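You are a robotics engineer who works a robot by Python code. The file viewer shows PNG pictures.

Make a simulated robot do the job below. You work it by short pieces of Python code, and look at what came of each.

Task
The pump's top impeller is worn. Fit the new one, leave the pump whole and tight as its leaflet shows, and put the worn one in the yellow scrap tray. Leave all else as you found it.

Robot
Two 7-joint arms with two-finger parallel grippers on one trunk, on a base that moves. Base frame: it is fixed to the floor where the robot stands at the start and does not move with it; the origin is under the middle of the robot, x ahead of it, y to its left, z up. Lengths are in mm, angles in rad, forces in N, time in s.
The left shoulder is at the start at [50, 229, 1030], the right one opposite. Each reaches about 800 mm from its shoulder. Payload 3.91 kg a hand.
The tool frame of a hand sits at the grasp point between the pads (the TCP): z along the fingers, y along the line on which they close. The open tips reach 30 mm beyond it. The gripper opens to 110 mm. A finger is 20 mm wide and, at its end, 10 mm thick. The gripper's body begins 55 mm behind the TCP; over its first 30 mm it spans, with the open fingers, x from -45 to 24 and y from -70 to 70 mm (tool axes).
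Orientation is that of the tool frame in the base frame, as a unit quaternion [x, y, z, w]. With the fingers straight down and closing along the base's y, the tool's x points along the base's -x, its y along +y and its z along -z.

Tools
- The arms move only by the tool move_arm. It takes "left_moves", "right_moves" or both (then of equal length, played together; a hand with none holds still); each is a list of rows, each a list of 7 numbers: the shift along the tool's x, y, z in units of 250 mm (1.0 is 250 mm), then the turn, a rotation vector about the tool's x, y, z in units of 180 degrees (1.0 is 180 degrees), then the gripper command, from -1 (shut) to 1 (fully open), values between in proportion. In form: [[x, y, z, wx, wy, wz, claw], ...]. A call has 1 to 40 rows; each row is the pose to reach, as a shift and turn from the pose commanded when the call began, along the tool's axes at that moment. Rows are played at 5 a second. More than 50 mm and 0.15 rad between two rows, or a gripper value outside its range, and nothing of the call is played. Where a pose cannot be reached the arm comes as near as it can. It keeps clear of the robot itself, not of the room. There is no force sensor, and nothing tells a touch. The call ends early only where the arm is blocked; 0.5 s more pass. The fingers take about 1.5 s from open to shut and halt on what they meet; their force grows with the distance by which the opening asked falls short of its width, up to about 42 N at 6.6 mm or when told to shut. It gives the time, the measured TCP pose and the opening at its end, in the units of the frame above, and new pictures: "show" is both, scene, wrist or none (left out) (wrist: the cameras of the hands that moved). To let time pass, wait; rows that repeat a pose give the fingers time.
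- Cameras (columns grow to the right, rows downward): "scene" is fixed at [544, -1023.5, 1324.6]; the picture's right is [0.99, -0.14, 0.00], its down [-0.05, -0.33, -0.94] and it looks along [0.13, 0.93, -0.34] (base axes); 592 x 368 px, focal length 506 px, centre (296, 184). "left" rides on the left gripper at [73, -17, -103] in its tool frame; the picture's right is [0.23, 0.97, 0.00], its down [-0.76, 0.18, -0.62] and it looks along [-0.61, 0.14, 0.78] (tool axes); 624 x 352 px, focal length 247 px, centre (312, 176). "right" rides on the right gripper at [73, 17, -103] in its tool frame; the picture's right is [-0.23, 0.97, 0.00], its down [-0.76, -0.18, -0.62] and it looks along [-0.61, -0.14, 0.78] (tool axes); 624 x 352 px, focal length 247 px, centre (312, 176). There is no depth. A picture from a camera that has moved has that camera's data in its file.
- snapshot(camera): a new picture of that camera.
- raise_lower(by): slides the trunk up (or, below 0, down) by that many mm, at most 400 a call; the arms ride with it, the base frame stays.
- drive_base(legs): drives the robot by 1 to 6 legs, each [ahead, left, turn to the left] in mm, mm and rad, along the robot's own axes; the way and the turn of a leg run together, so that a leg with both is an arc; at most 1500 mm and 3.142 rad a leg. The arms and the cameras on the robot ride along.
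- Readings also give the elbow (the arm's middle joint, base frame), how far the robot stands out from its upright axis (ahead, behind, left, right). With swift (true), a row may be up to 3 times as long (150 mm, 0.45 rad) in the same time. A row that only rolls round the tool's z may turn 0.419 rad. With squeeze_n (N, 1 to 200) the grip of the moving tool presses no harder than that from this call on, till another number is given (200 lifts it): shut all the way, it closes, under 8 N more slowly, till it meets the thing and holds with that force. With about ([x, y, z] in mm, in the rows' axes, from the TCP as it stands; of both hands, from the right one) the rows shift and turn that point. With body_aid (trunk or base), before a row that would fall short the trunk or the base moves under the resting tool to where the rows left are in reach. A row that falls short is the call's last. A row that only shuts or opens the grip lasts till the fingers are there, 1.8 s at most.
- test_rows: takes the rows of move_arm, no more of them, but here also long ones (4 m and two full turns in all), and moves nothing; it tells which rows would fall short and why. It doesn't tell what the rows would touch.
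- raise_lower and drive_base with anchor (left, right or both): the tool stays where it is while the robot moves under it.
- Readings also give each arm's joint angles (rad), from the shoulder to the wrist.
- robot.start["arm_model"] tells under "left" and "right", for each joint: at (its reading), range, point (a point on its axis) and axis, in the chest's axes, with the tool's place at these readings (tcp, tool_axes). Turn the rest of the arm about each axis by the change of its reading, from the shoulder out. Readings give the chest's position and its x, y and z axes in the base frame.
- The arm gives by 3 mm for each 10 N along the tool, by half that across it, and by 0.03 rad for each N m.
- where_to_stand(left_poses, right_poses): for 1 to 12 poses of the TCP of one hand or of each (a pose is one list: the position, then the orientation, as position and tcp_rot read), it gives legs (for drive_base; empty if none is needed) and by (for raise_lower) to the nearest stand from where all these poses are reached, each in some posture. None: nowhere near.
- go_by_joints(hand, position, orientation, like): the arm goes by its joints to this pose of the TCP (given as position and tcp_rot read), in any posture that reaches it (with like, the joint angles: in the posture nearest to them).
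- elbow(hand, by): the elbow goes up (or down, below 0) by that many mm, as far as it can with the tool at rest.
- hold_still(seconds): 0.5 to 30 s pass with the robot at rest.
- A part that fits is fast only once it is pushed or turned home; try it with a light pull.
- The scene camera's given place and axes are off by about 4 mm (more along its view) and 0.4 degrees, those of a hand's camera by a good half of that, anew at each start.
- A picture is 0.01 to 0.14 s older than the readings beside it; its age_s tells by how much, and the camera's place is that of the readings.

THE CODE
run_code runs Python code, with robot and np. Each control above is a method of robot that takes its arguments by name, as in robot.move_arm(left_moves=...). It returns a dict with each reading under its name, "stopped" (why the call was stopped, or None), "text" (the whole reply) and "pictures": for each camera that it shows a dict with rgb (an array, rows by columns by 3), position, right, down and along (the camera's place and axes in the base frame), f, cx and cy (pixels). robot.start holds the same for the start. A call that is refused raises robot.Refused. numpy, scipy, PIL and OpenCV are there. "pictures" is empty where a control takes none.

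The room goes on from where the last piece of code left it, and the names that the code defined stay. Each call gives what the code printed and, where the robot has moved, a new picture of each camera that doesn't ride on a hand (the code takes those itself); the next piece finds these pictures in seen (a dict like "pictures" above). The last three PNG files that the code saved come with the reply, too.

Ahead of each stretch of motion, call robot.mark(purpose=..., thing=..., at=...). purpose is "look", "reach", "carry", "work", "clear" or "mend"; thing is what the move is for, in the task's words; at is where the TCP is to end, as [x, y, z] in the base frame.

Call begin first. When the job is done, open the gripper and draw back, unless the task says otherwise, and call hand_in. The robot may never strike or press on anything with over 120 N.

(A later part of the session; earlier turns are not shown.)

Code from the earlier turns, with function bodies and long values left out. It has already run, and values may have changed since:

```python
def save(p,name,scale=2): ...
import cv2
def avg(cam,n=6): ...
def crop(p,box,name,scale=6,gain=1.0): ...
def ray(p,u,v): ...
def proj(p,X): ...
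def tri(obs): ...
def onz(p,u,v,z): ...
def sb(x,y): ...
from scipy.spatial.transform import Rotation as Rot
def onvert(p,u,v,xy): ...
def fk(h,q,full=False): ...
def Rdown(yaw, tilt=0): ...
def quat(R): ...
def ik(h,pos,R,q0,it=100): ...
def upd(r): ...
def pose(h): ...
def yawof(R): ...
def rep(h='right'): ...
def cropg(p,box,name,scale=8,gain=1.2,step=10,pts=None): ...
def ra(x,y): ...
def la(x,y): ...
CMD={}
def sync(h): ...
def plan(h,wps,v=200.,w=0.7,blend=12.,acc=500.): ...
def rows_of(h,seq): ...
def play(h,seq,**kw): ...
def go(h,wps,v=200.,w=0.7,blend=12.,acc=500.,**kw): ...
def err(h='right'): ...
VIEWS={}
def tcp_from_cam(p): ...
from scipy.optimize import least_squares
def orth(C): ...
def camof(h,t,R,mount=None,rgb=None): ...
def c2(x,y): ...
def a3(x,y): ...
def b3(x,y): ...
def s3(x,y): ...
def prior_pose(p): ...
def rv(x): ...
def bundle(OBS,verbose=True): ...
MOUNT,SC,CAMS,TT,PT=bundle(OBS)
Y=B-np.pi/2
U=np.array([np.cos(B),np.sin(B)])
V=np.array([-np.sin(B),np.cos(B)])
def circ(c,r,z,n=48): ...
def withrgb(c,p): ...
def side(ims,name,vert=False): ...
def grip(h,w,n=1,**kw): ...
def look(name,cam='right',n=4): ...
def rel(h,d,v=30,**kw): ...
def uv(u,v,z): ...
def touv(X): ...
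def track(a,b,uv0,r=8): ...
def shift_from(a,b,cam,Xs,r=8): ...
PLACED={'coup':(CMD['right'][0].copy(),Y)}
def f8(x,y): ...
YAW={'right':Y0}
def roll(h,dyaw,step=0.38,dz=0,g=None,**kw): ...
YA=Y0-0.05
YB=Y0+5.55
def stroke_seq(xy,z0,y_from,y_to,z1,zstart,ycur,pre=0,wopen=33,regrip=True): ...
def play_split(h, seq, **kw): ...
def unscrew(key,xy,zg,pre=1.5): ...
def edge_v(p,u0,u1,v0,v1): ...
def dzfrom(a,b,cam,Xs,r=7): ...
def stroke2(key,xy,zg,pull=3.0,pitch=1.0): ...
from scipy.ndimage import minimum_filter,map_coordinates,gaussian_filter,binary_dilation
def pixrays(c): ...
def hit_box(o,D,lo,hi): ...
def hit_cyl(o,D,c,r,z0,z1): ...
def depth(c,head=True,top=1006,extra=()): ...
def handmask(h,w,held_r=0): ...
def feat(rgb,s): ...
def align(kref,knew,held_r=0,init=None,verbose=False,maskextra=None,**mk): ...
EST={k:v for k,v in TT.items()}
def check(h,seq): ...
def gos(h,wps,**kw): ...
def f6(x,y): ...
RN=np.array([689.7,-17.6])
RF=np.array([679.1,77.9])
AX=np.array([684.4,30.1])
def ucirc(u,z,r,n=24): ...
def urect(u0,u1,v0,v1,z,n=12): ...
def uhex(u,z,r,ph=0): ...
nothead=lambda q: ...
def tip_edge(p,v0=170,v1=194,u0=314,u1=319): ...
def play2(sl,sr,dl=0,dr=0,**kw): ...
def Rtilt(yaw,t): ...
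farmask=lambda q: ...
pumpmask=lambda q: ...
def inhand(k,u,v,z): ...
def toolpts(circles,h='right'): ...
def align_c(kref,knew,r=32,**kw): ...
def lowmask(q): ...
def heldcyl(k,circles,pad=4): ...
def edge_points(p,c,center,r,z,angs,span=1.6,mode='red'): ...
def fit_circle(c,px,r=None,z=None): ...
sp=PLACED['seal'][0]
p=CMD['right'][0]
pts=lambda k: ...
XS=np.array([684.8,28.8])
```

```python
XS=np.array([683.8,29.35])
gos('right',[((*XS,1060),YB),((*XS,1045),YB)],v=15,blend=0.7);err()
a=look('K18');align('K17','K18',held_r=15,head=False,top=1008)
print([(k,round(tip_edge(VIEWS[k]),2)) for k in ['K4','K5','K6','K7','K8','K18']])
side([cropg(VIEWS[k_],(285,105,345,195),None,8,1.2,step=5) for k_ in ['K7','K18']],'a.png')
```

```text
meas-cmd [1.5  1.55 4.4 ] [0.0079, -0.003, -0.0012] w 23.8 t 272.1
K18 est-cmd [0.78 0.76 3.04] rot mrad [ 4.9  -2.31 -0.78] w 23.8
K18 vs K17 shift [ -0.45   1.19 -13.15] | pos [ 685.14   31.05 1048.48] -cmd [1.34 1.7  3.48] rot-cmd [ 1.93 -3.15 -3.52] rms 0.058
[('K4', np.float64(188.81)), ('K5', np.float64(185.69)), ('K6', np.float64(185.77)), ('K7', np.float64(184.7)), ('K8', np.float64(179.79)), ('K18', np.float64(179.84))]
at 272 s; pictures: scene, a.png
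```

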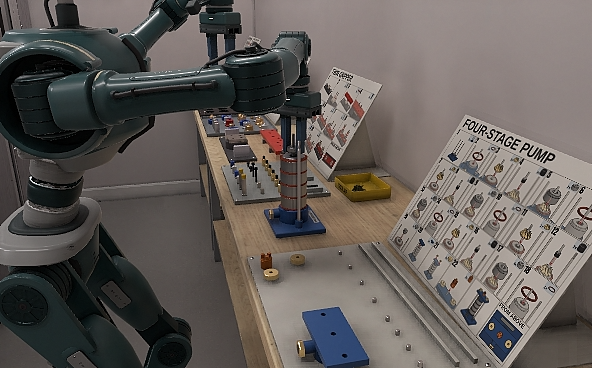

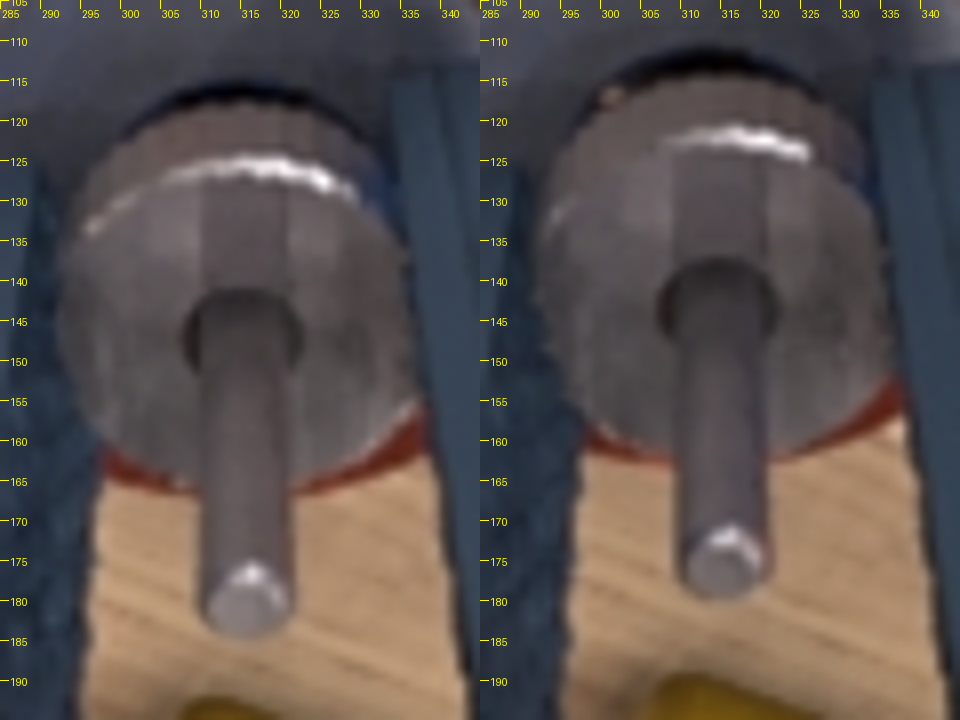

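```python
robot.mark(purpose='work',thing="shaft nut",at=[*AX,1043.5])
XS=np.array([683.9,29.6])
seq=stroke_seq(XS,1045,YB,YA,1045,1045,YB,0,regrip=False)
r=play('right',seq);YAW['right']=YA;err();TT_={'S':YB-YA}
look('K19')
side([cropg(VIEWS[k_],(285,105,345,195),None,8,1.2,step=5) for k_ in ['K2','K18','K19']],'a.png')
```

```text
meas-cmd [1.1 1.6 4.7] [0.0, 0.0, -0.0005] w 23.8 t 275.4
K19 est-cmd [0.49 0.96 3.16] rot mrad [-0.46  0.49 -0.49] w 23.8
at 275 s; pictures: scene, a.png
```

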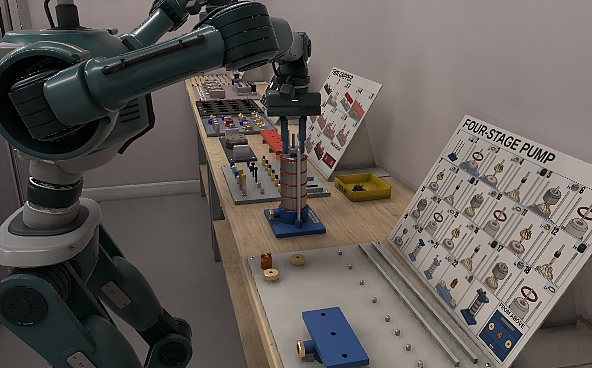

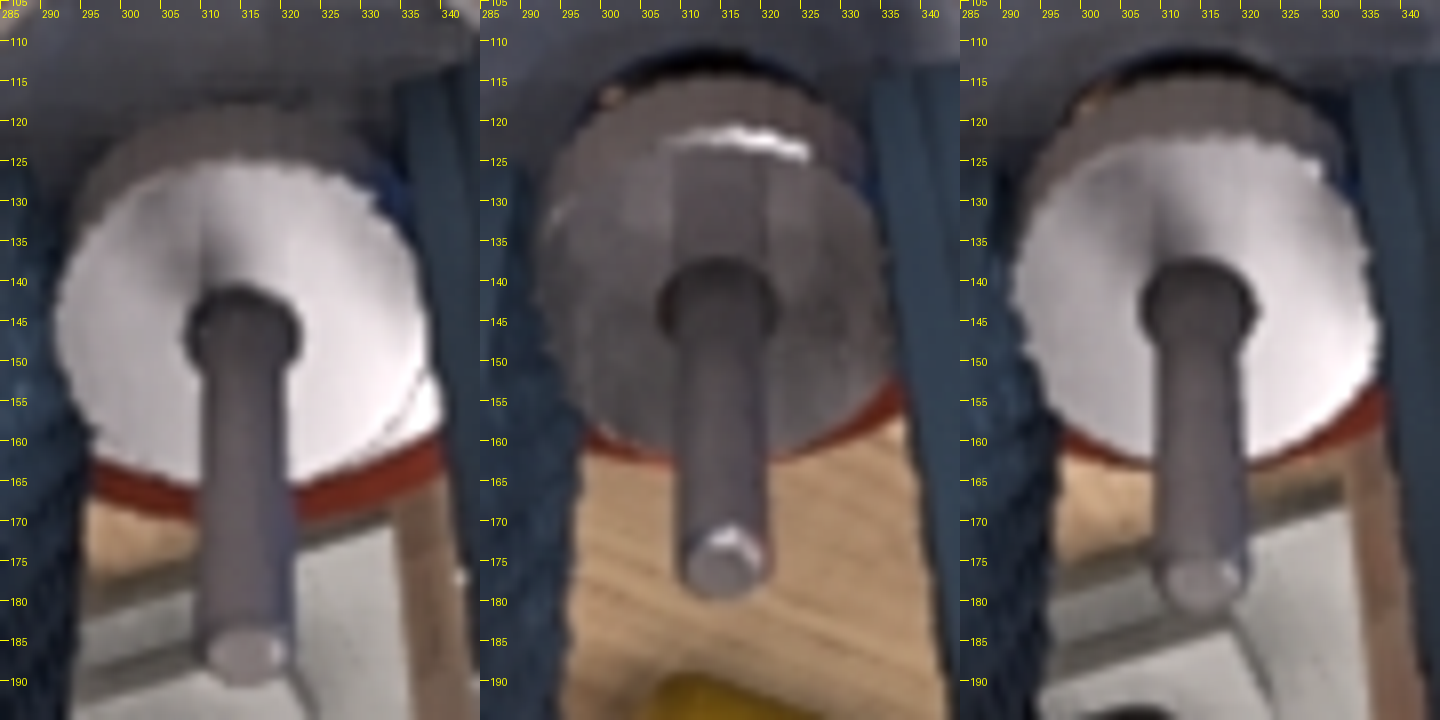

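```python
def yawlag(h='right'):
    return Rot.from_matrix(pose(h)[1]@CMD[h][1].T).as_rotvec()[2]
def tighten(key,xy,ztop,y_to=None,pitch=0.95):
    y_to=YA if y_to is None else y_to
    z0=ztop-pitch*TT_[key]/2/np.pi;z1=z0-pitch*(YB-y_to)/2/np.pi
    seq=stroke_seq(xy,z0,YB,y_to,z1,CMD['right'][0][2],YAW['right'],-0.7)
    r=play('right',seq);YAW['right']=y_to;TT_[key]+=YB-y_to
    print('turns %.2f'%(TT_[key]/2/np.pi),'yaw lag %.4f'%yawlag(),end=' ');err();return r
ks=[]
for i in range(3):
    r=tighten('S',XS,1047.5);k='K%d'%(20+i);look(k);ks.append(k)
    if r['stopped'] or yawlag()>0.012:break
side([cropg(VIEWS[k_],(290,110,340,195),None,8,1.2,step=5) for k_ in ['K2']+ks],'a.png')
```

```text
turns 1.78 yaw lag -0.0033   meas-cmd [0.5  0.7  1.09] [0.0, 0.0, -0.0033] w 23.8 t 282.6
K20 est-cmd [-0.12  0.53  1.19] rot mrad [ 0.48  0.33 -1.56] w 23.8
turns 2.67 yaw lag -0.0033   meas-cmd [0.5  1.   1.44] [0.0014, 0.0014, -0.0033] w 23.8 t 289.9
K21 est-cmd [-0.11  0.72  1.4 ] rot mrad [ 0.66  0.77 -2.02] w 23.8
turns 3.57 yaw lag -0.0020   meas-cmd [1.   1.6  1.69] [0.0042, -0.0015, -0.002] w 23.8 t 297.1
K22 est-cmd [0.79 0.83 1.31] rot mrad [ 2.7  -1.59 -1.51] w 23.8
at 297 s; pictures: scene, a.png
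```

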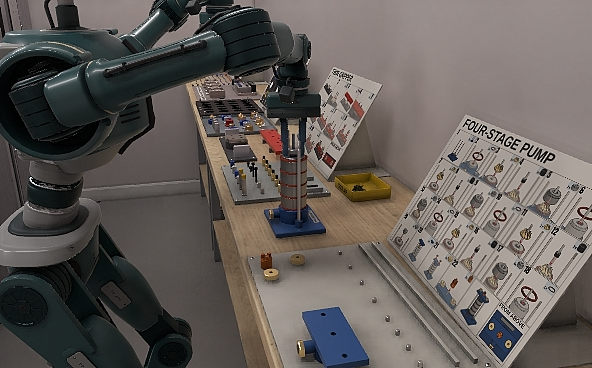

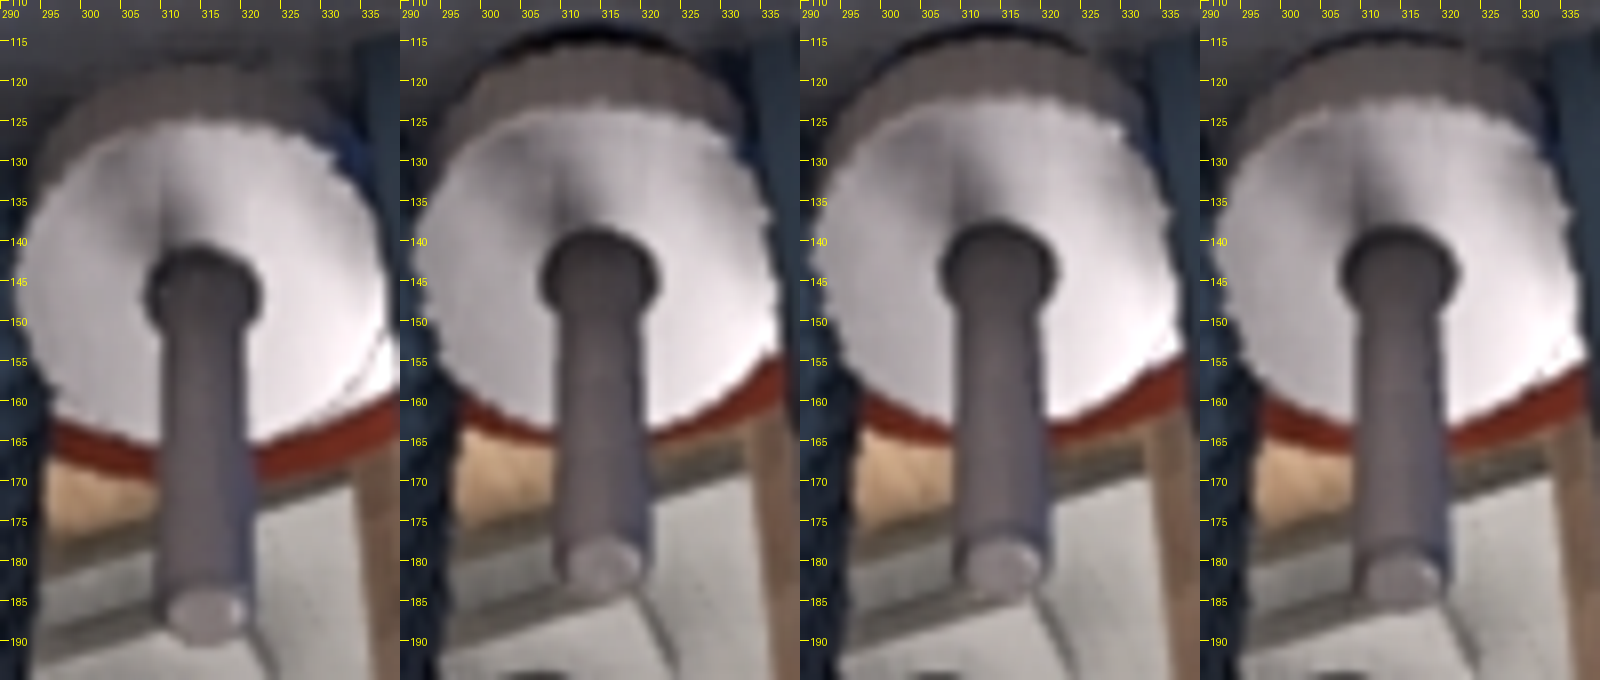

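```python
def final_turns(key,step=0.4,thr=0.012,maxn=12):
    for i in range(maxn):
        if YAW['right']-step<YA-0.01: print('end of stroke');return False
        r=roll('right',-step,step=0.1,dz=-0.06);TT_[key]+=step
        print('turns %.2f'%(TT_[key]/2/np.pi),'yaw lag %.4f'%yawlag(),end=' ');err()
        if r['stopped'] or yawlag()>thr:return True
    return False
r=tighten('S',XS,1047.5,y_to=YB-2.2)
if not r['stopped'] and yawlag()<0.012: final_turns('S')
look('K23')
side([cropg(VIEWS[k_],(290,110,340,195),None,8,1.2,step=5) for k_ in ['K2','K22','K23']],'a.png')
```

```text
turns 3.92 yaw lag -0.0082   meas-cmd [1.   1.1  1.92] [0.0013, 0.0016, -0.0082] w 23.8 t 302.8
turns 3.98 yaw lag -0.0049   meas-cmd [1.   1.1  1.88] [0.0013, -0.0015, -0.0049] w 23.8 t 303.9
turns 4.04 yaw lag -0.0005   meas-cmd [1.1  1.1  1.94] [0.0009, -0.0018, -0.0005] w 23.8 t 305.0
turns 4.11 yaw lag -0.0011   meas-cmd [1.1 1.2 1.9] [-0.0027, -0.005, -0.0011] w 23.8 t 306.1
turns 4.17 yaw lag 0.0014   meas-cmd [1.1  1.1  1.86] [-0.0016, -0.0042, 0.0014] w 23.8 t 307.2
turns 4.23 yaw lag 0.0047   meas-cmd [0.7  0.6  1.12] [-0.0004, -0.004, 0.0047] w 23.8 t 308.3
turns 4.30 yaw lag 0.0055   meas-cmd [0.6  0.6  1.08] [0.0001, -0.0063, 0.0055] w 23.8 t 309.4
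turns 4.36 yaw lag 0.0089   meas-cmd [0.5  0.5  1.04] [0.0043, -0.0047, 0.0089] w 23.8 t 310.5
turns 4.42 yaw lag 0.0161   meas-cmd [0.5 0.7 1. ] [-0.0024, -0.0059, 0.0161] w 23.8 t 311.6
K23 est-cmd [-0.02  0.31  1.27] rot mrad [-1.74 -3.37 10.85] w 23.8
at 312 s; pictures: scene, a.png
```

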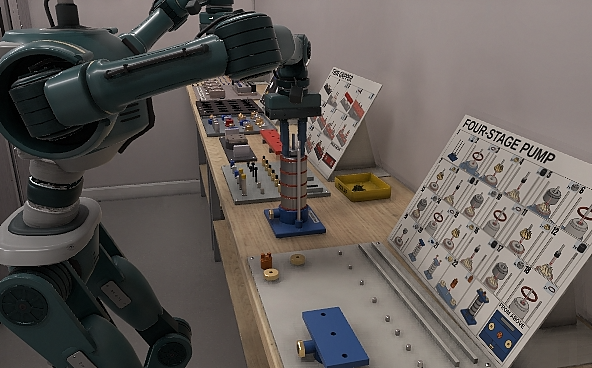

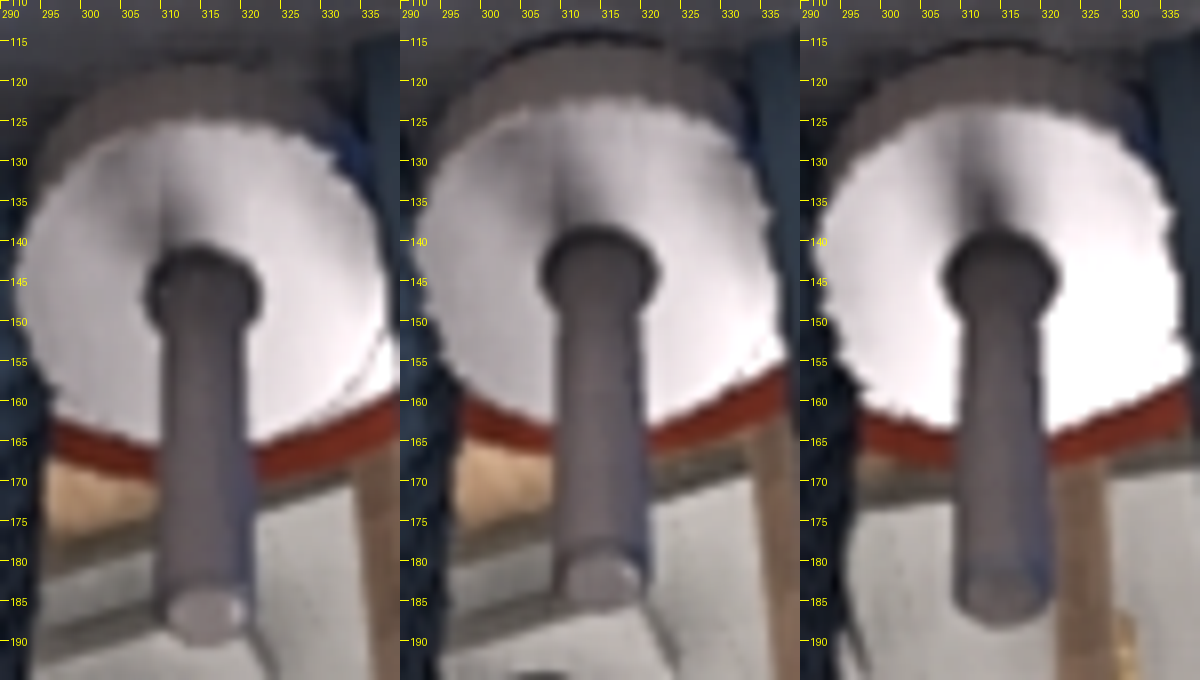

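```python
robot.mark(purpose='clear',thing="shaft nut",at=[*AX,1105])
grip('right',35);look('K24')
sp=PLACED['head'][0];p=CMD['right'][0];y0=YAW['right']
robot.mark(purpose='reach',thing="pump's head",at=sp.tolist())
gos('right',[((*p[:2],1112),y0+0.35,36),(uv(-15,-170,1118),y0+1.5,50),((*sp[:2],1010),Y-0.3,64),((*sp[:2],935),Y,64)],v=160,w=0.72,blend=9);err()
a=look('H8')
def head_pts(dz=0):  # flange outline and holes in the tool frame, as it was gripped at the pump
    t,R=EST['H2'];P=np.r_[urect(-29,29,-62,62,1040),circ(RF,4,1040,16),circ(RN,4,1040,16),circ(AX,3.7,1040,16)]
    return proj(camof('right',np.zeros(3),np.eye(3)),(P-t)@R+[0,0,dz])
side([cropg(VIEWS['H4'],(210,0,390,215),None,4,1.3,pts=head_pts()),cropg(VIEWS['H7'],(210,0,390,215),None,4,1.3,pts=head_pts()),cropg(a,(210,0,390,215),None,4,1.3,pts=head_pts(22))],'a.png')
```

```text
K24 est-cmd [-0.14  0.29  0.25] rot mrad [-2.1   1.44 -2.27] w 35.2
  meas-cmd [ 0.28  1.04 -0.4 ] [0.0043, -0.0012, -0.0005] w 64.3 t 317.7
H8 est-cmd [-0.08  0.79 -0.04] rot mrad [ 2.43 -0.74 -0.46] w 64.3
at 318 s; pictures: scene
```

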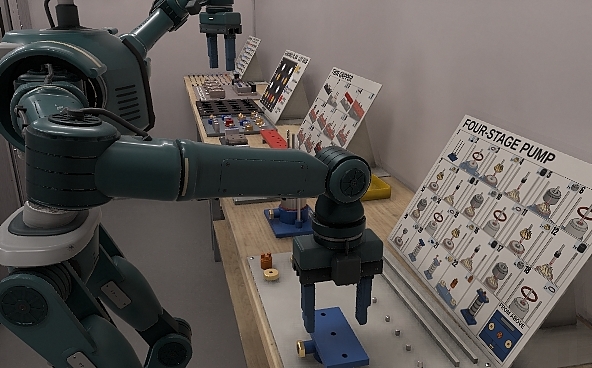

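View /workdir/runs/start0/a.png

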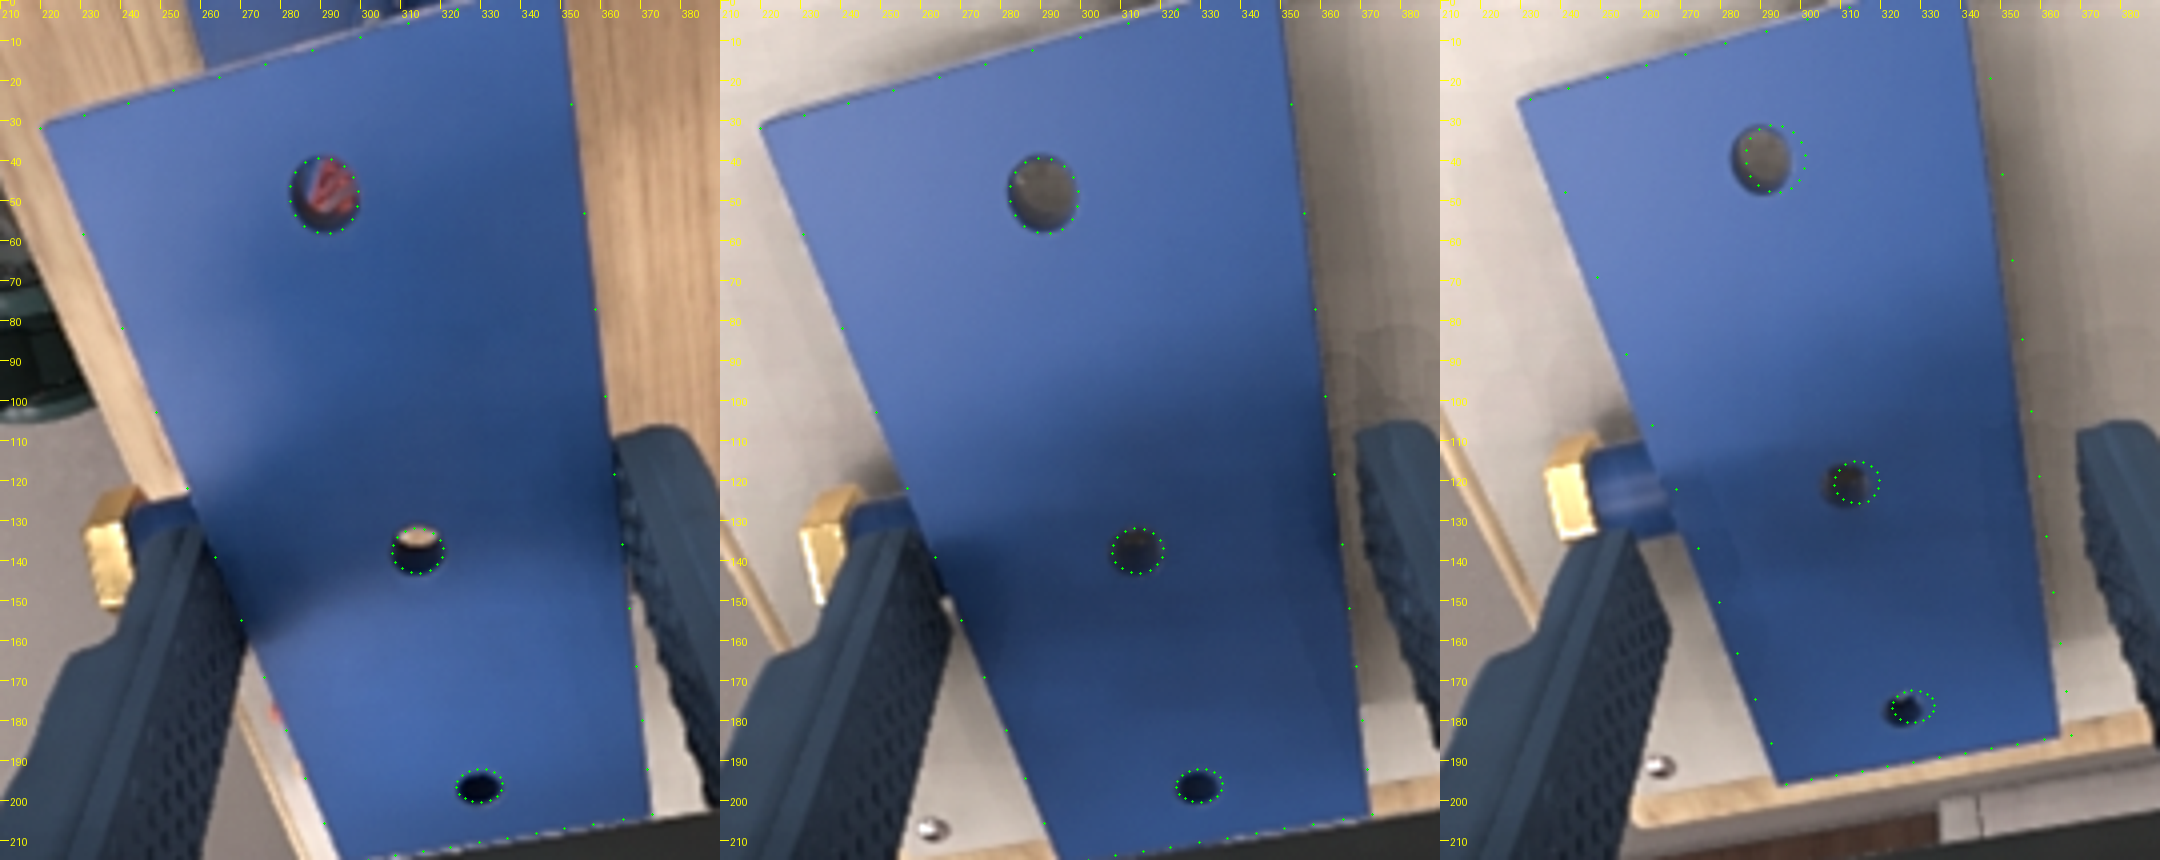

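```python
q=sp[:2]-1.6*U-0.3*V
gos('right',[((*q,925),Y,63.5),((*q,912.7),Y,63.5)],v=35,blend=1.5);err()
look('H9')
grip('right',0);err();look('H10')
side([cropg(VIEWS[k_],(210,0,390,215),None,4,1.3,pts=head_pts()) for k_ in ['H9','H10']],'b.png')
```

```text
meas-cmd [0.14 1.51 0.2 ] [0.003, -0.0027, -0.0019] w 64.3 t 318.9
H9 est-cmd [0.42 1.   0.57] rot mrad [ 2.21 -1.5  -0.93] w 64.3
  meas-cmd [0.04 1.61 0.3 ] [0.003, -0.0027, -0.0019] w 57.7 t 319.9
H10 est-cmd [0.34 1.06 0.64] rot mrad [ 2.2  -1.23 -0.78] w 57.7
at 320 s; pictures: scene, b.png
```

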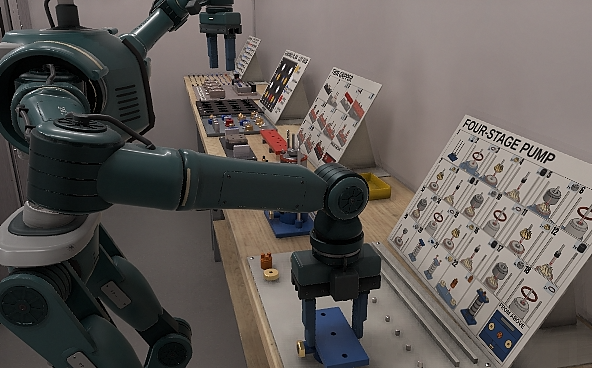

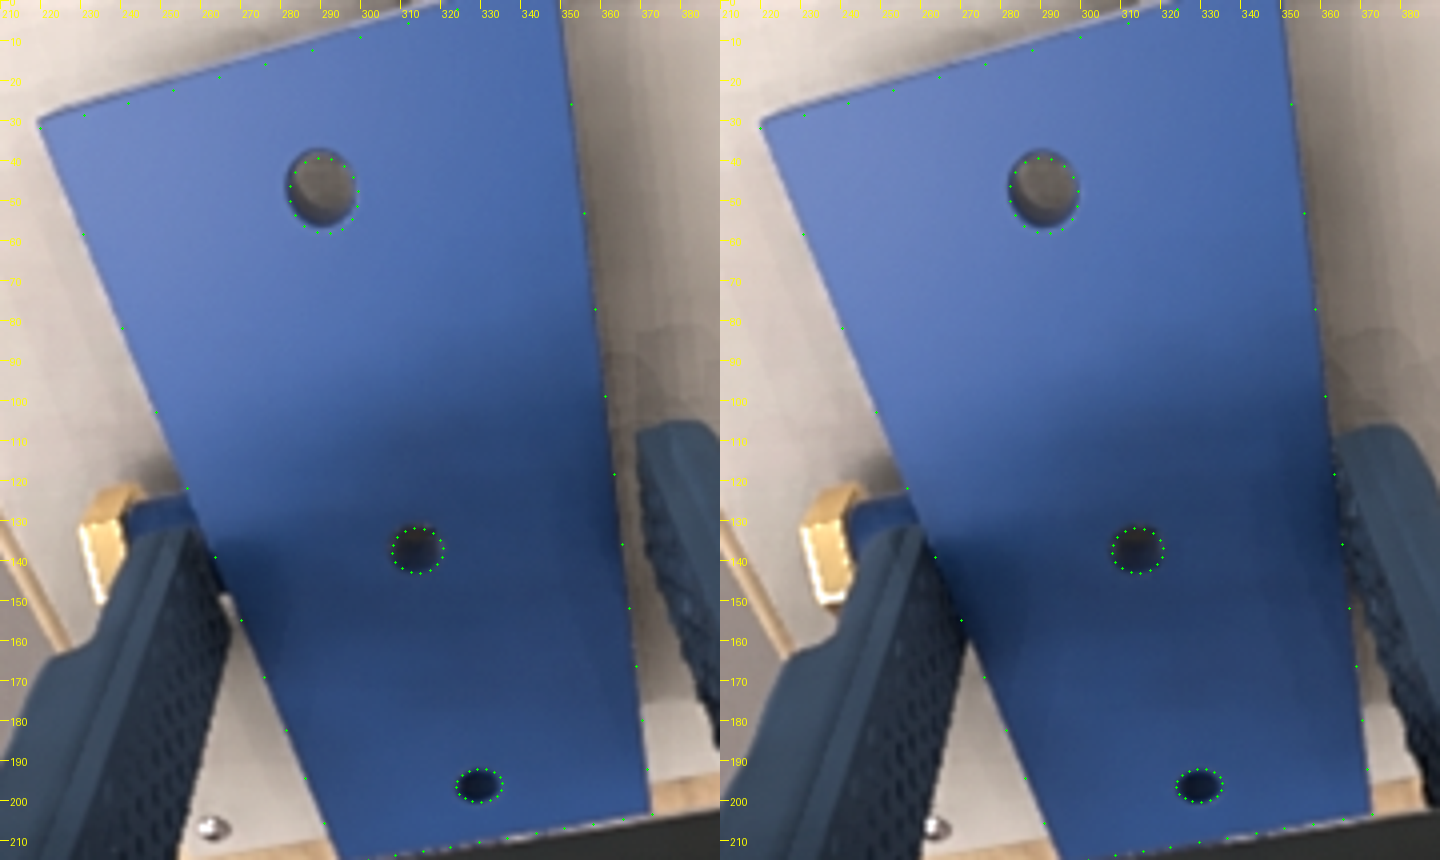

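```python
robot.mark(purpose='carry',thing="pump's head",at=[*AX,1065])
XP=np.array([683.9,28.3])
gos('right',[((*q,985),Y),(uv(-25,-220,1125),Y),(uv(0,-100,1140),Y),((*XP,1140),Y),((*XP,1125),Y)],v=170,acc=300,blend=9);err()
a=look('H11')
hm=np.zeros((352,624),np.uint8);cv2.fillConvexPoly(hm,cv2.convexHull(np.int32(np.r_[head_pts(),[[228,118],[230,155]]])),1);hm=binary_dilation(hm>0,iterations=5)
hmask=lambda q:(q[...,2]<865)&(q[...,1]>-175)&~hm
align('H2','H4',maskextra=hmask);align('H4','H11',maskextra=hmask)
Sx=look('SH11','scene')
side([cropg(VIEWS[k_],(210,0,390,215),None,4,1.3,pts=head_pts()) for k_ in ['H4','H11']],'b.png')
```

```text
meas-cmd [ 2.4  1.3 -0.1] [0.003, -0.0027, -0.0019] w 57.7 t 324.6
H11 est-cmd [1.38 1.14 0.19] rot mrad [ 2.03 -1.05 -0.99] w 57.7
H4 vs H2 shift [ 2.75  2.74 63.34] | pos [ 687.35   32.01 1129.08] -cmd [3.35 3.71 1.08] rot-cmd [-9.46  7.87 -0.68] rms 0.059
H11 vs H4 shift [ 1.21 -4.82 -3.49] | pos [ 688.56   27.19 1125.58] -cmd [ 4.66 -1.11  0.58] rot-cmd [7.37 6.65 3.74] rms 0.013
at 325 s; pictures: scene, b.png
```

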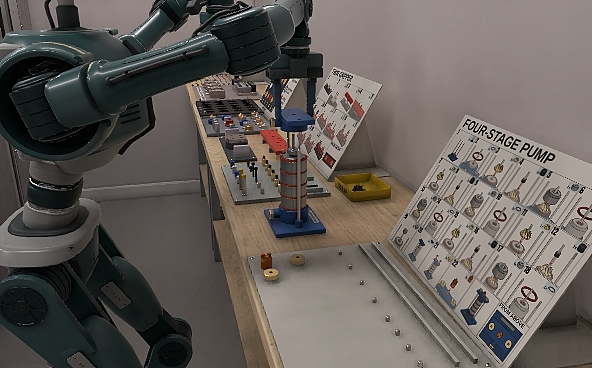

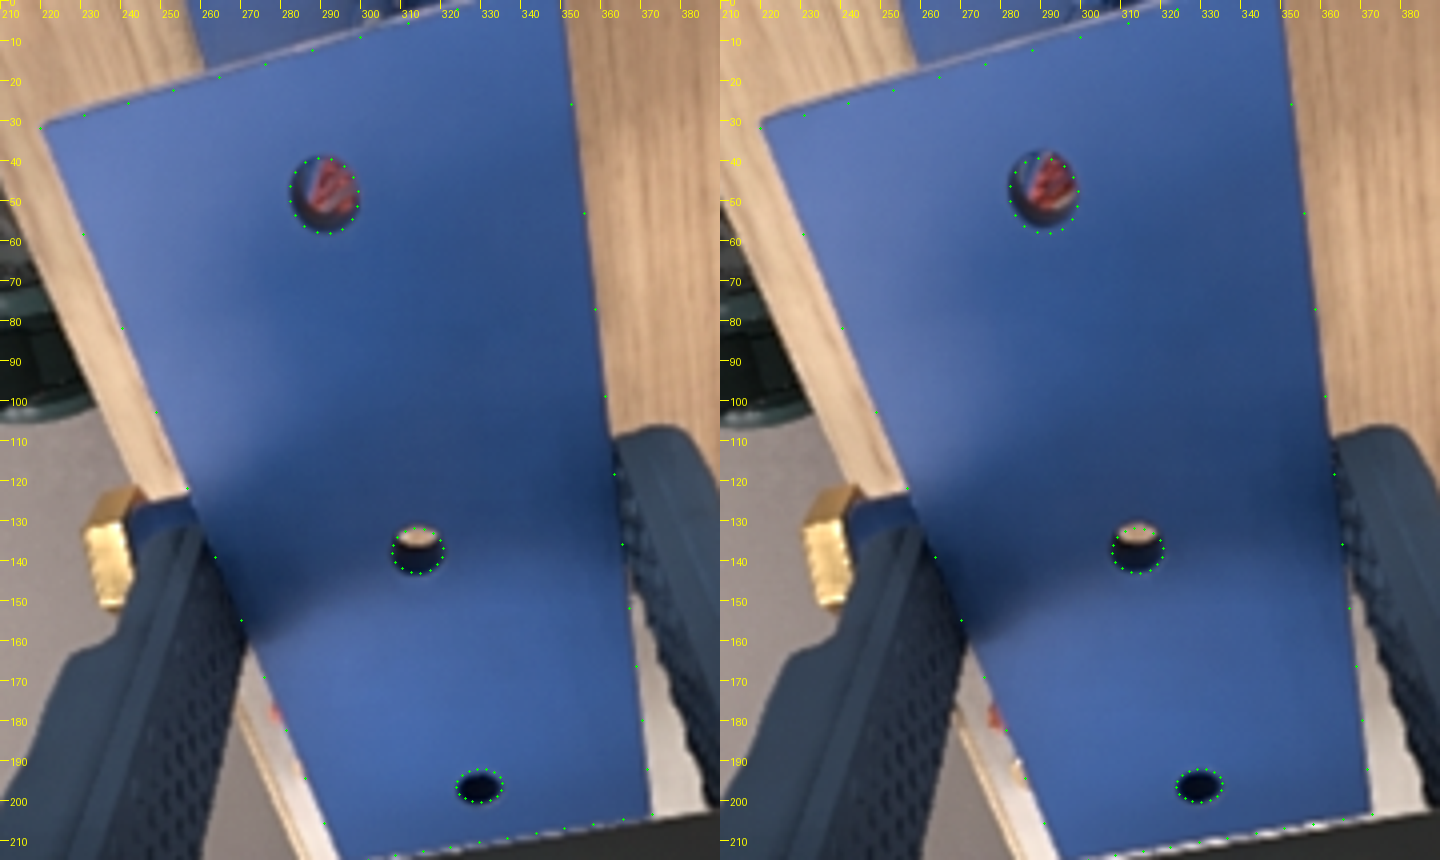

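```python
XP=np.array([683.3,28.0])
gos('right',[((*XP,1097),Y)],v=35);err()
a=look('H12');Sx=look('SH12','scene',8)
def align_p(kref,knew,mask,sig_t=1.0,sig_r=1.5,**mk):
    """like align, with the readings as a prior (for views with far features only)"""
    a,b=VIEWS[kref],VIEWS[knew];h=a['cam'];t0,R0_=EST[kref];c=camof(h,t0,R0_)
    d=minimum_filter(depth(c,**mk),3);X=c['position']+pixrays(c)*np.where(np.isfinite(d),d,1e3)[...,None]
    ok=np.isfinite(d)&~binary_dilation(handmask(h,a['w']),iterations=4);ok[:3]=ok[-3:]=False;ok[:,:3]=ok[:,-3:]=False
    q=touv(X);ok&=(q[...,0]<175)&(q[...,1]<140)&mask(q)
    t1,R1_=b['est'];R1_=R1_;x=np.zeros(3)
    for s in (2.0,0.8):
        Fa,Fb=feat(a['rgb'],s),feat(b['rgb'],s);gm=np.hypot(*np.gradient(Fa,axis=(0,1))).sum(-1);sel=ok&(gm>np.percentile(gm[ok],70));Xs=X[sel];fa=Fa[sel]
        def res(x):
            u=proj(camof(h,t1+x,R1_),Xs)-.5
            return (np.stack([map_coordinates(Fb[...,i],[u[:,1],u[:,0]],order=1,mode='nearest') for i in range(3)],-1)-fa).ravel()
        x=least_squares(lambda y:res(y-100),x+100,loss='cauchy',f_scale=0.03,diff_step=5e-4,max_nfev=25).x-100
    print(knew,'vs',kref,'(rotation from readings) pos',t1+x);return t1+x
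align_p('H3','H12',hmask);align_p('H2','H12',hmask)
t,R=VIEWS['H12']['est']
side([cropg(a,(270,25,315,70),None,16,1.3,step=5,pts=np.r_[head_pts(),proj(CAMS['H12'],circ(RF,2,1055,16))]),cropg(Sx,(272,115,318,165),None,16,1.4),cropg(VIEWS['SH3'],(272,115,318,165),None,16,1.4)],'b.png')
```

```text
meas-cmd [1.  1.7 0.8] [0.0015, -0.0013, -0.0019] w 57.7 t 325.9
H12 est-cmd [0.55 0.62 0.76] rot mrad [ 1.94 -0.93 -1.36] w 57.7
H12 vs H3 (rotation from readings) pos [ 684.23   29.38 1098.31]
H12 vs H2 (rotation from readings) pos [ 684.23   29.01 1098.42]
at 326 s; pictures: scene
```

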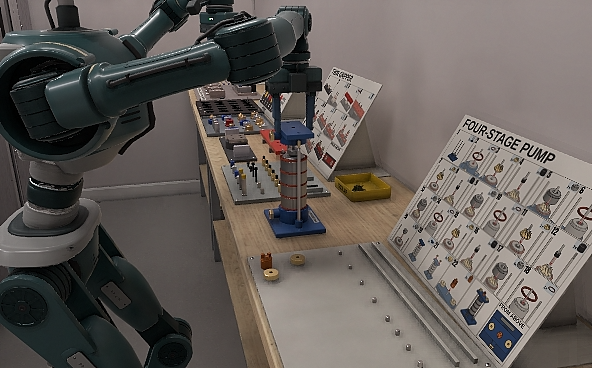

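View /workdir/runs/start0/b.png

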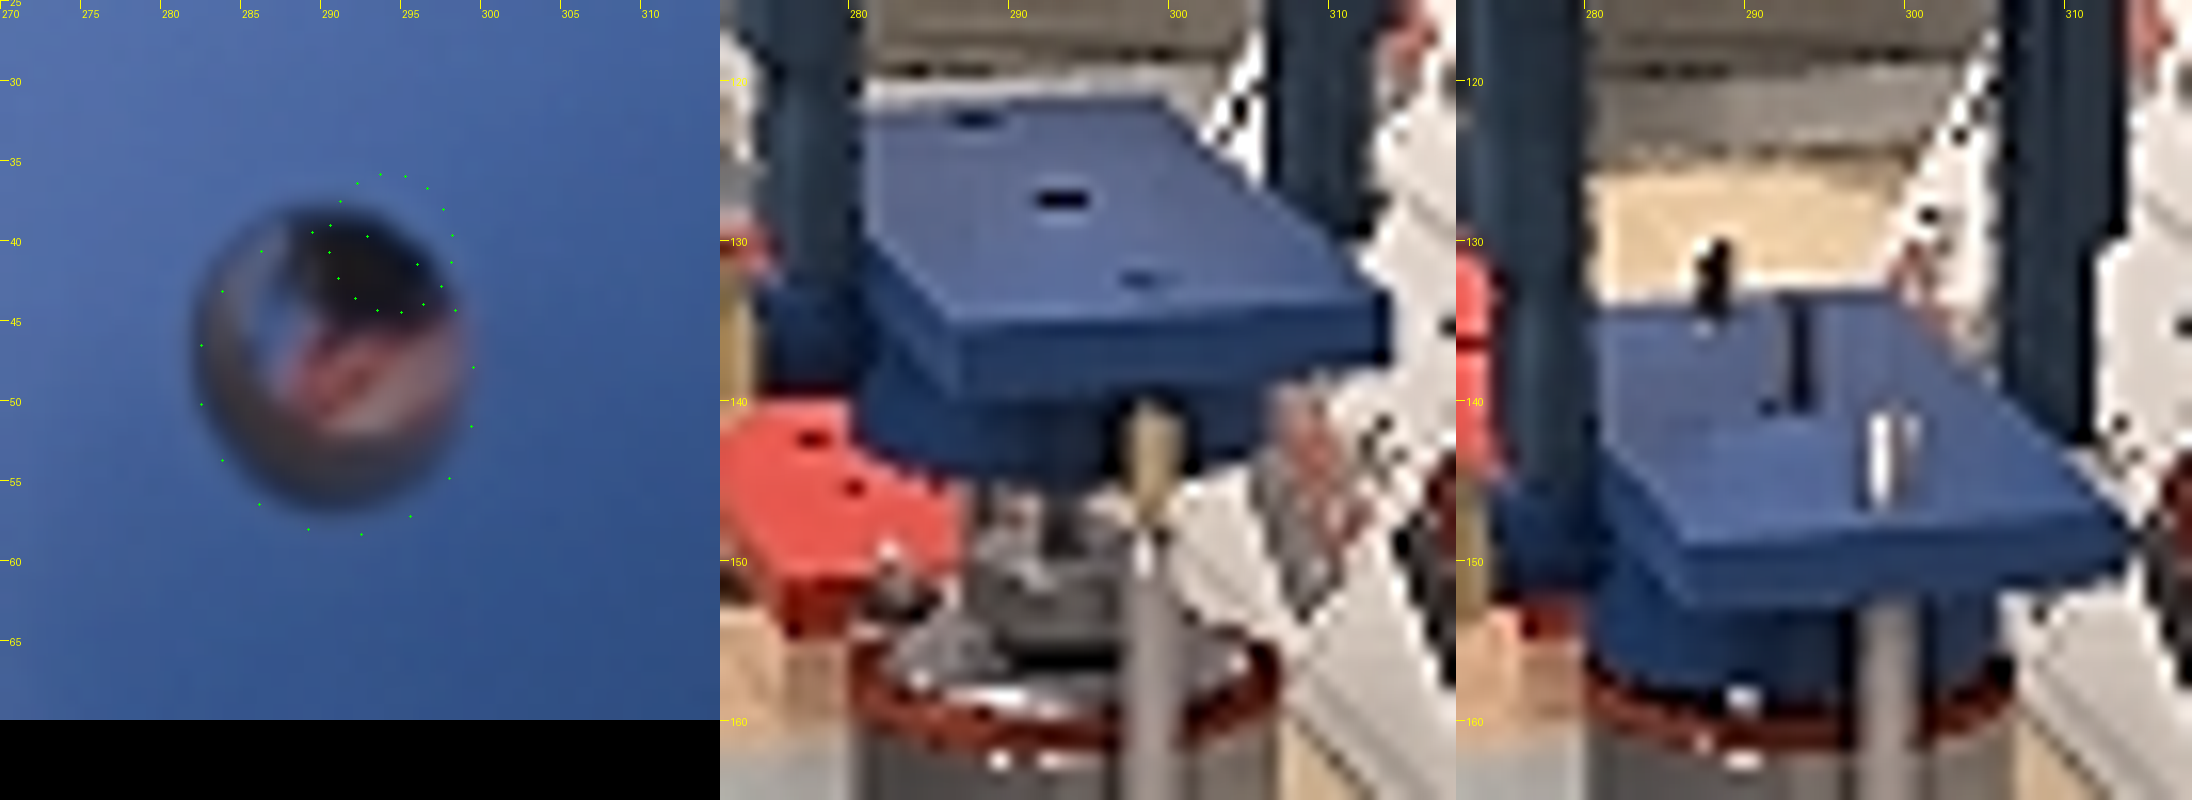

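```python
XP=np.array([683.6,28.2])
gos('right',[((*XP,1073),Y)],v=14);err()
a=look('H13')
side([cropg(VIEWS[k_],(260,25,360,215),None,5,1.3) for k_ in ['H3','H13']],'b.png')
align_p('H3','H13',hmask)
```

```text
meas-cmd [ 1.5 -0.2  0.7] [0.0015, -0.0013, -0.0019] w 57.7 t 328.1
H13 est-cmd [0.58 0.41 0.64] rot mrad [ 1.24 -0.88 -1.35] w 57.7
H13 vs H3 (rotation from readings) pos [ 684.12   29.76 1074.64]
at 328 s; pictures: scene, b.png
```

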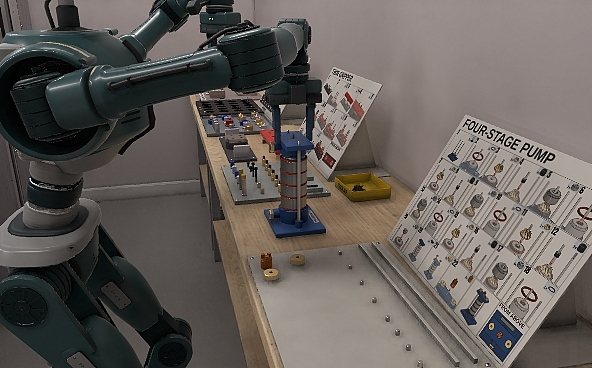

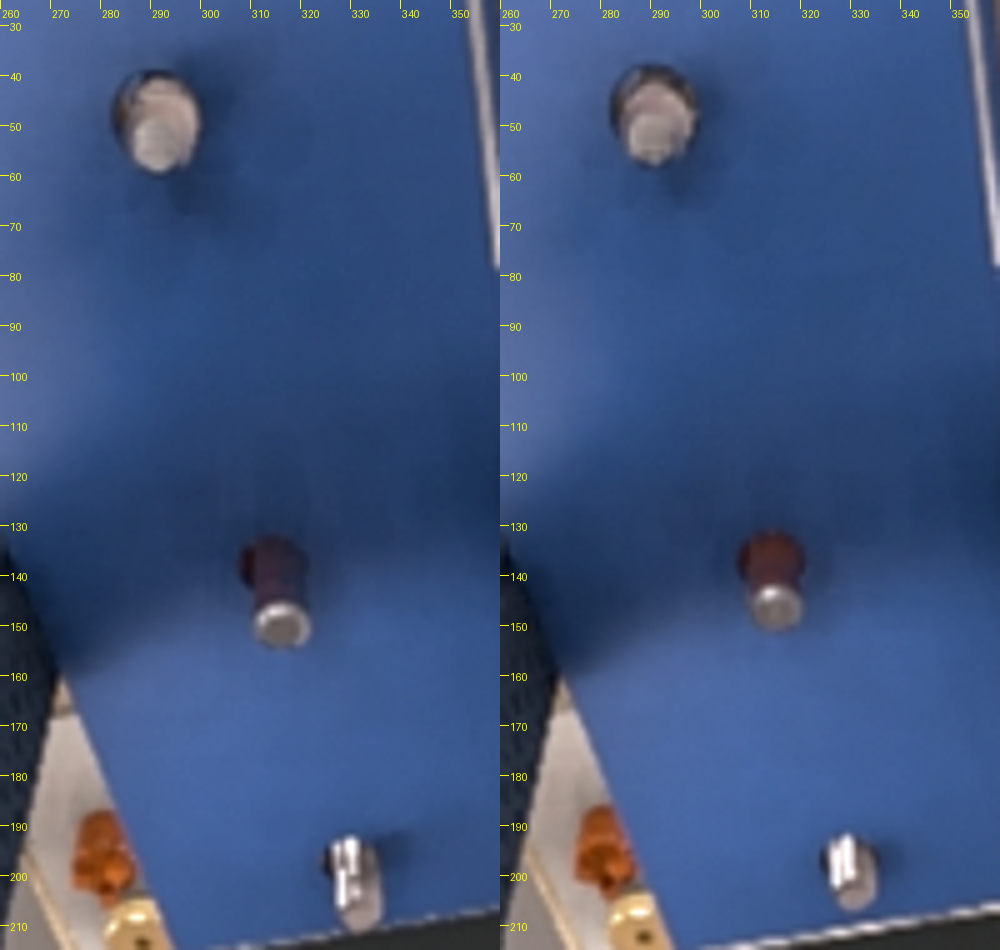

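```python
robot.mark(purpose='work',thing="pump's head",at=[*AX,1065])
gos('right',[((*XP,1060.5),Y)],v=12);err()
a=look('H14');Sx=look('SH14','scene',8)
side([cropg(VIEWS[k_],(260,25,360,215),None,5,1.3) for k_ in ['H2','H14']]+[cropg(VIEWS[k_],(275,128,318,170),None,11,1.4) for k_ in ['SH2','SH14']],'b1.png')
P_=[(290,55),(315,155.5),(330,203)]
print(track(VIEWS['H2'],a,P_,4)-P_)
```

```text
meas-cmd [0.4 0.6 5.6] [0.0045, -0.004, -0.0019] w 57.7 t 329.6
H14 est-cmd [0.35 0.29 3.77] rot mrad [ 2.71 -2.49 -0.91] w 57.7
[[ 0.31  1.35]
 [ 0.74  0.23]
 [ 0.17 -5.52]]
at 330 s; pictures: scene, b1.png
```

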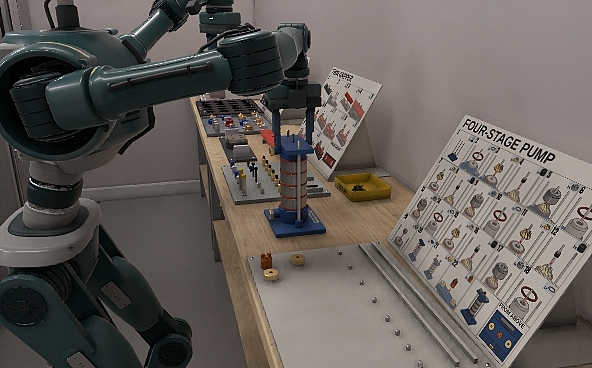

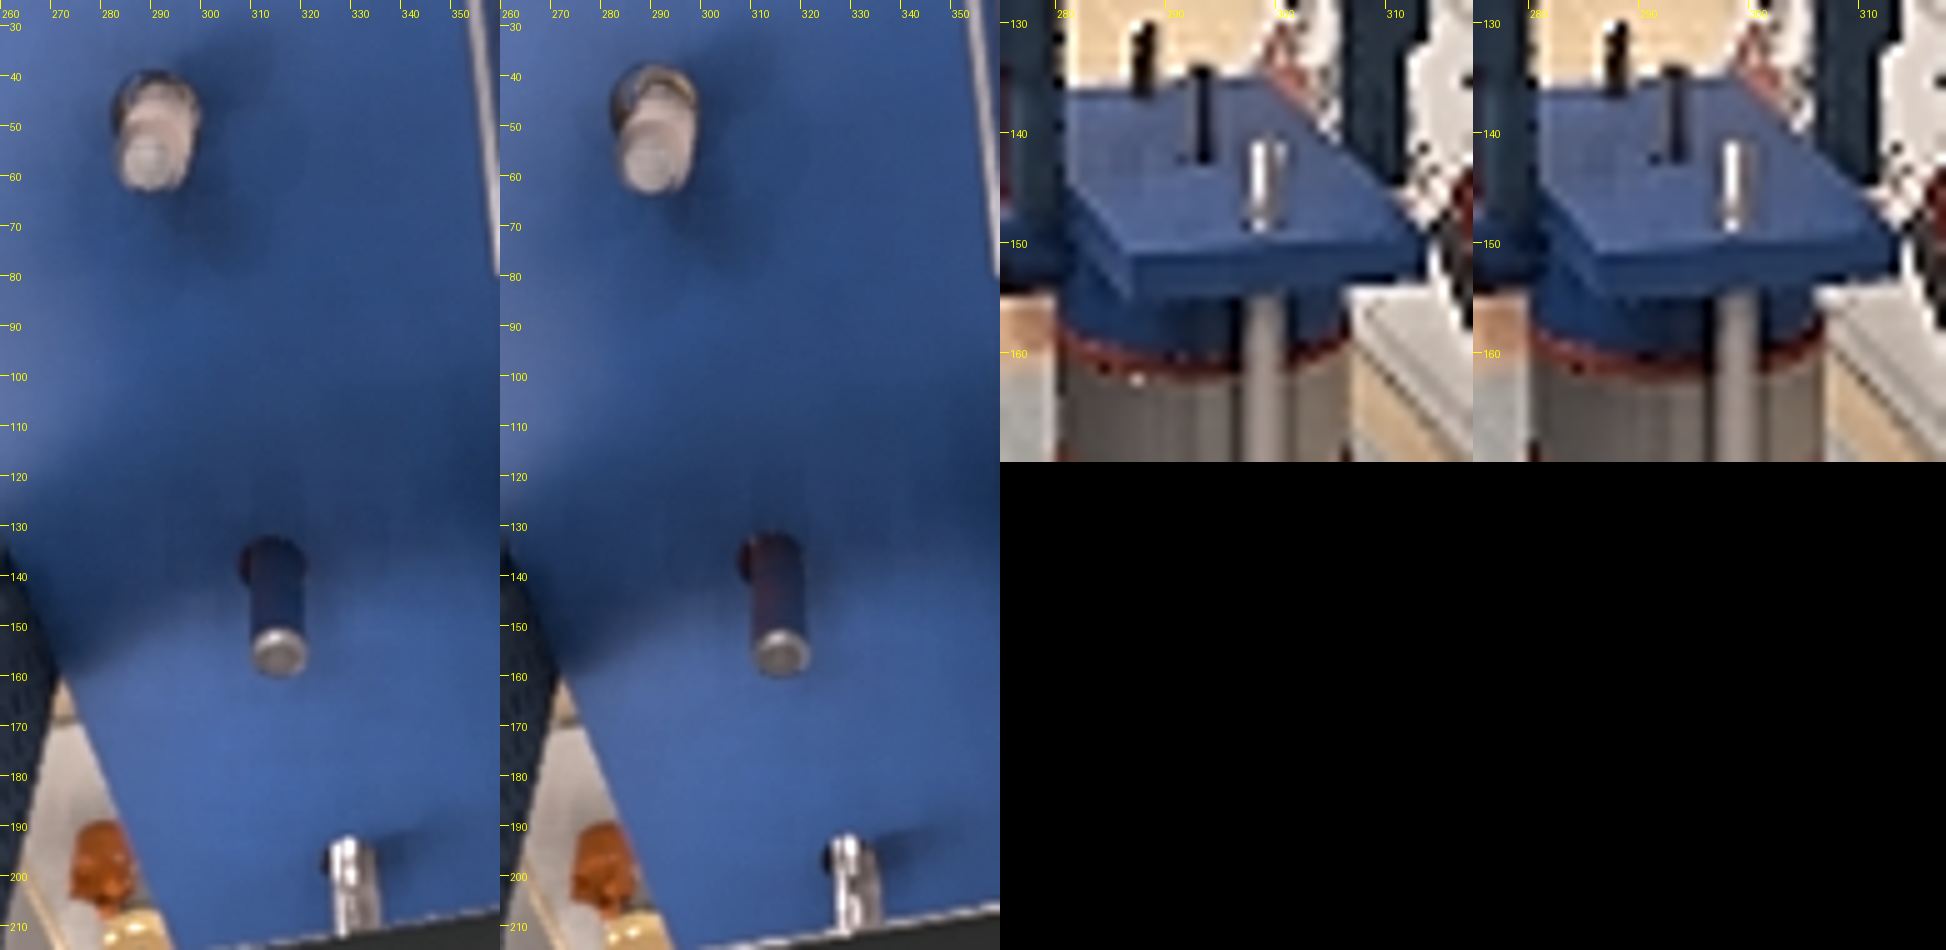

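```python
robot.mark(purpose='clear',thing="pump's head",at=[*AX,1105])
p=np.r_[XP,1064.6];play('right',[(p,Rdown(Y),0),(p,Rdown(Y),64)]);look('H15')
sp=PLACED['nutF'][0]
robot.mark(purpose='reach',thing="far thumb nut",at=sp.tolist())
gos('right',[((*XP,1112),Y,63),(uv(-30,-120,1116),Y,50),((*sp[:2],1000),Y,38),((*sp[:2],912),Y,37)],v=190,blend=9);err()
a=look('F8')
def nutfit(k,ztool,r=13.75):
    """centre of a brass nut's top in the tool frame, from its far half and sides"""
    tc=camof('right',np.zeros(3),np.eye(3));g=VIEWS[k]['rgb'].astype(float);f=(g[...,0]-g[...,2])/(g.sum(-1)+30);c=np.zeros(2)
    for span in (4,1.5):
        P=[]
        for t in np.radians(np.arange(100,261,8)):
            s=np.linspace(-span,span,61);X=np.c_[c[0]+(r+s)*np.cos(t),c[1]+(r+s)*np.sin(t),np.full(61,ztool)];u=proj(tc,X)
            v=map_coordinates(f,[u[:,1]-.5,u[:,0]-.5],order=3);d=-np.gradient(v);w=np.clip(d-0.5*d.max(),0,None)
            if w.sum()>0:P.append((X[:,:2]*w[:,None]).sum(0)/w.sum())
        P=np.array(P);c=least_squares(lambda x:np.hypot(*(P-x).T)-r,c,loss='cauchy',f_scale=0.2).x
    return c
print('F7',nutfit('F7',19.2),'F8',nutfit('F8',a['est'][0][2]-869.2),'N0',nutfit('N0',19.5),'N2',nutfit('N2',19.5))
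side([cropg(VIEWS['F7'],(280,90,350,175),None,8,1.1,pts=toolpts([(13.75,19.2,32),(3.3,19.2,16)])),cropg(a,(280,90,350,175),None,8,1.1,pts=toolpts([(13.75,a['est'][0][2]-869.2,32),(3.3,a['est'][0][2]-869.2,16)]))],'a2.png')
```

```text
H15 est-cmd [-0.11 -0.09  0.42] rot mrad [ 2.34 -2.27 -0.79] w 63.8
  meas-cmd [ 1.15  0.68 -0.1 ] [0.004, 0.0045, 0.0024] w 36.8 t 333.5
F8 est-cmd [ 1.03  0.26 -0.34] rot mrad [2.77 1.86 1.49] w 36.8
F7 [1.14 0.12] F8 [ 2.65 -1.6 ] N0 [-0.52 -0.05] N2 [-0.29 -0.09]
at 333 s; pictures: scene, a2.png
```

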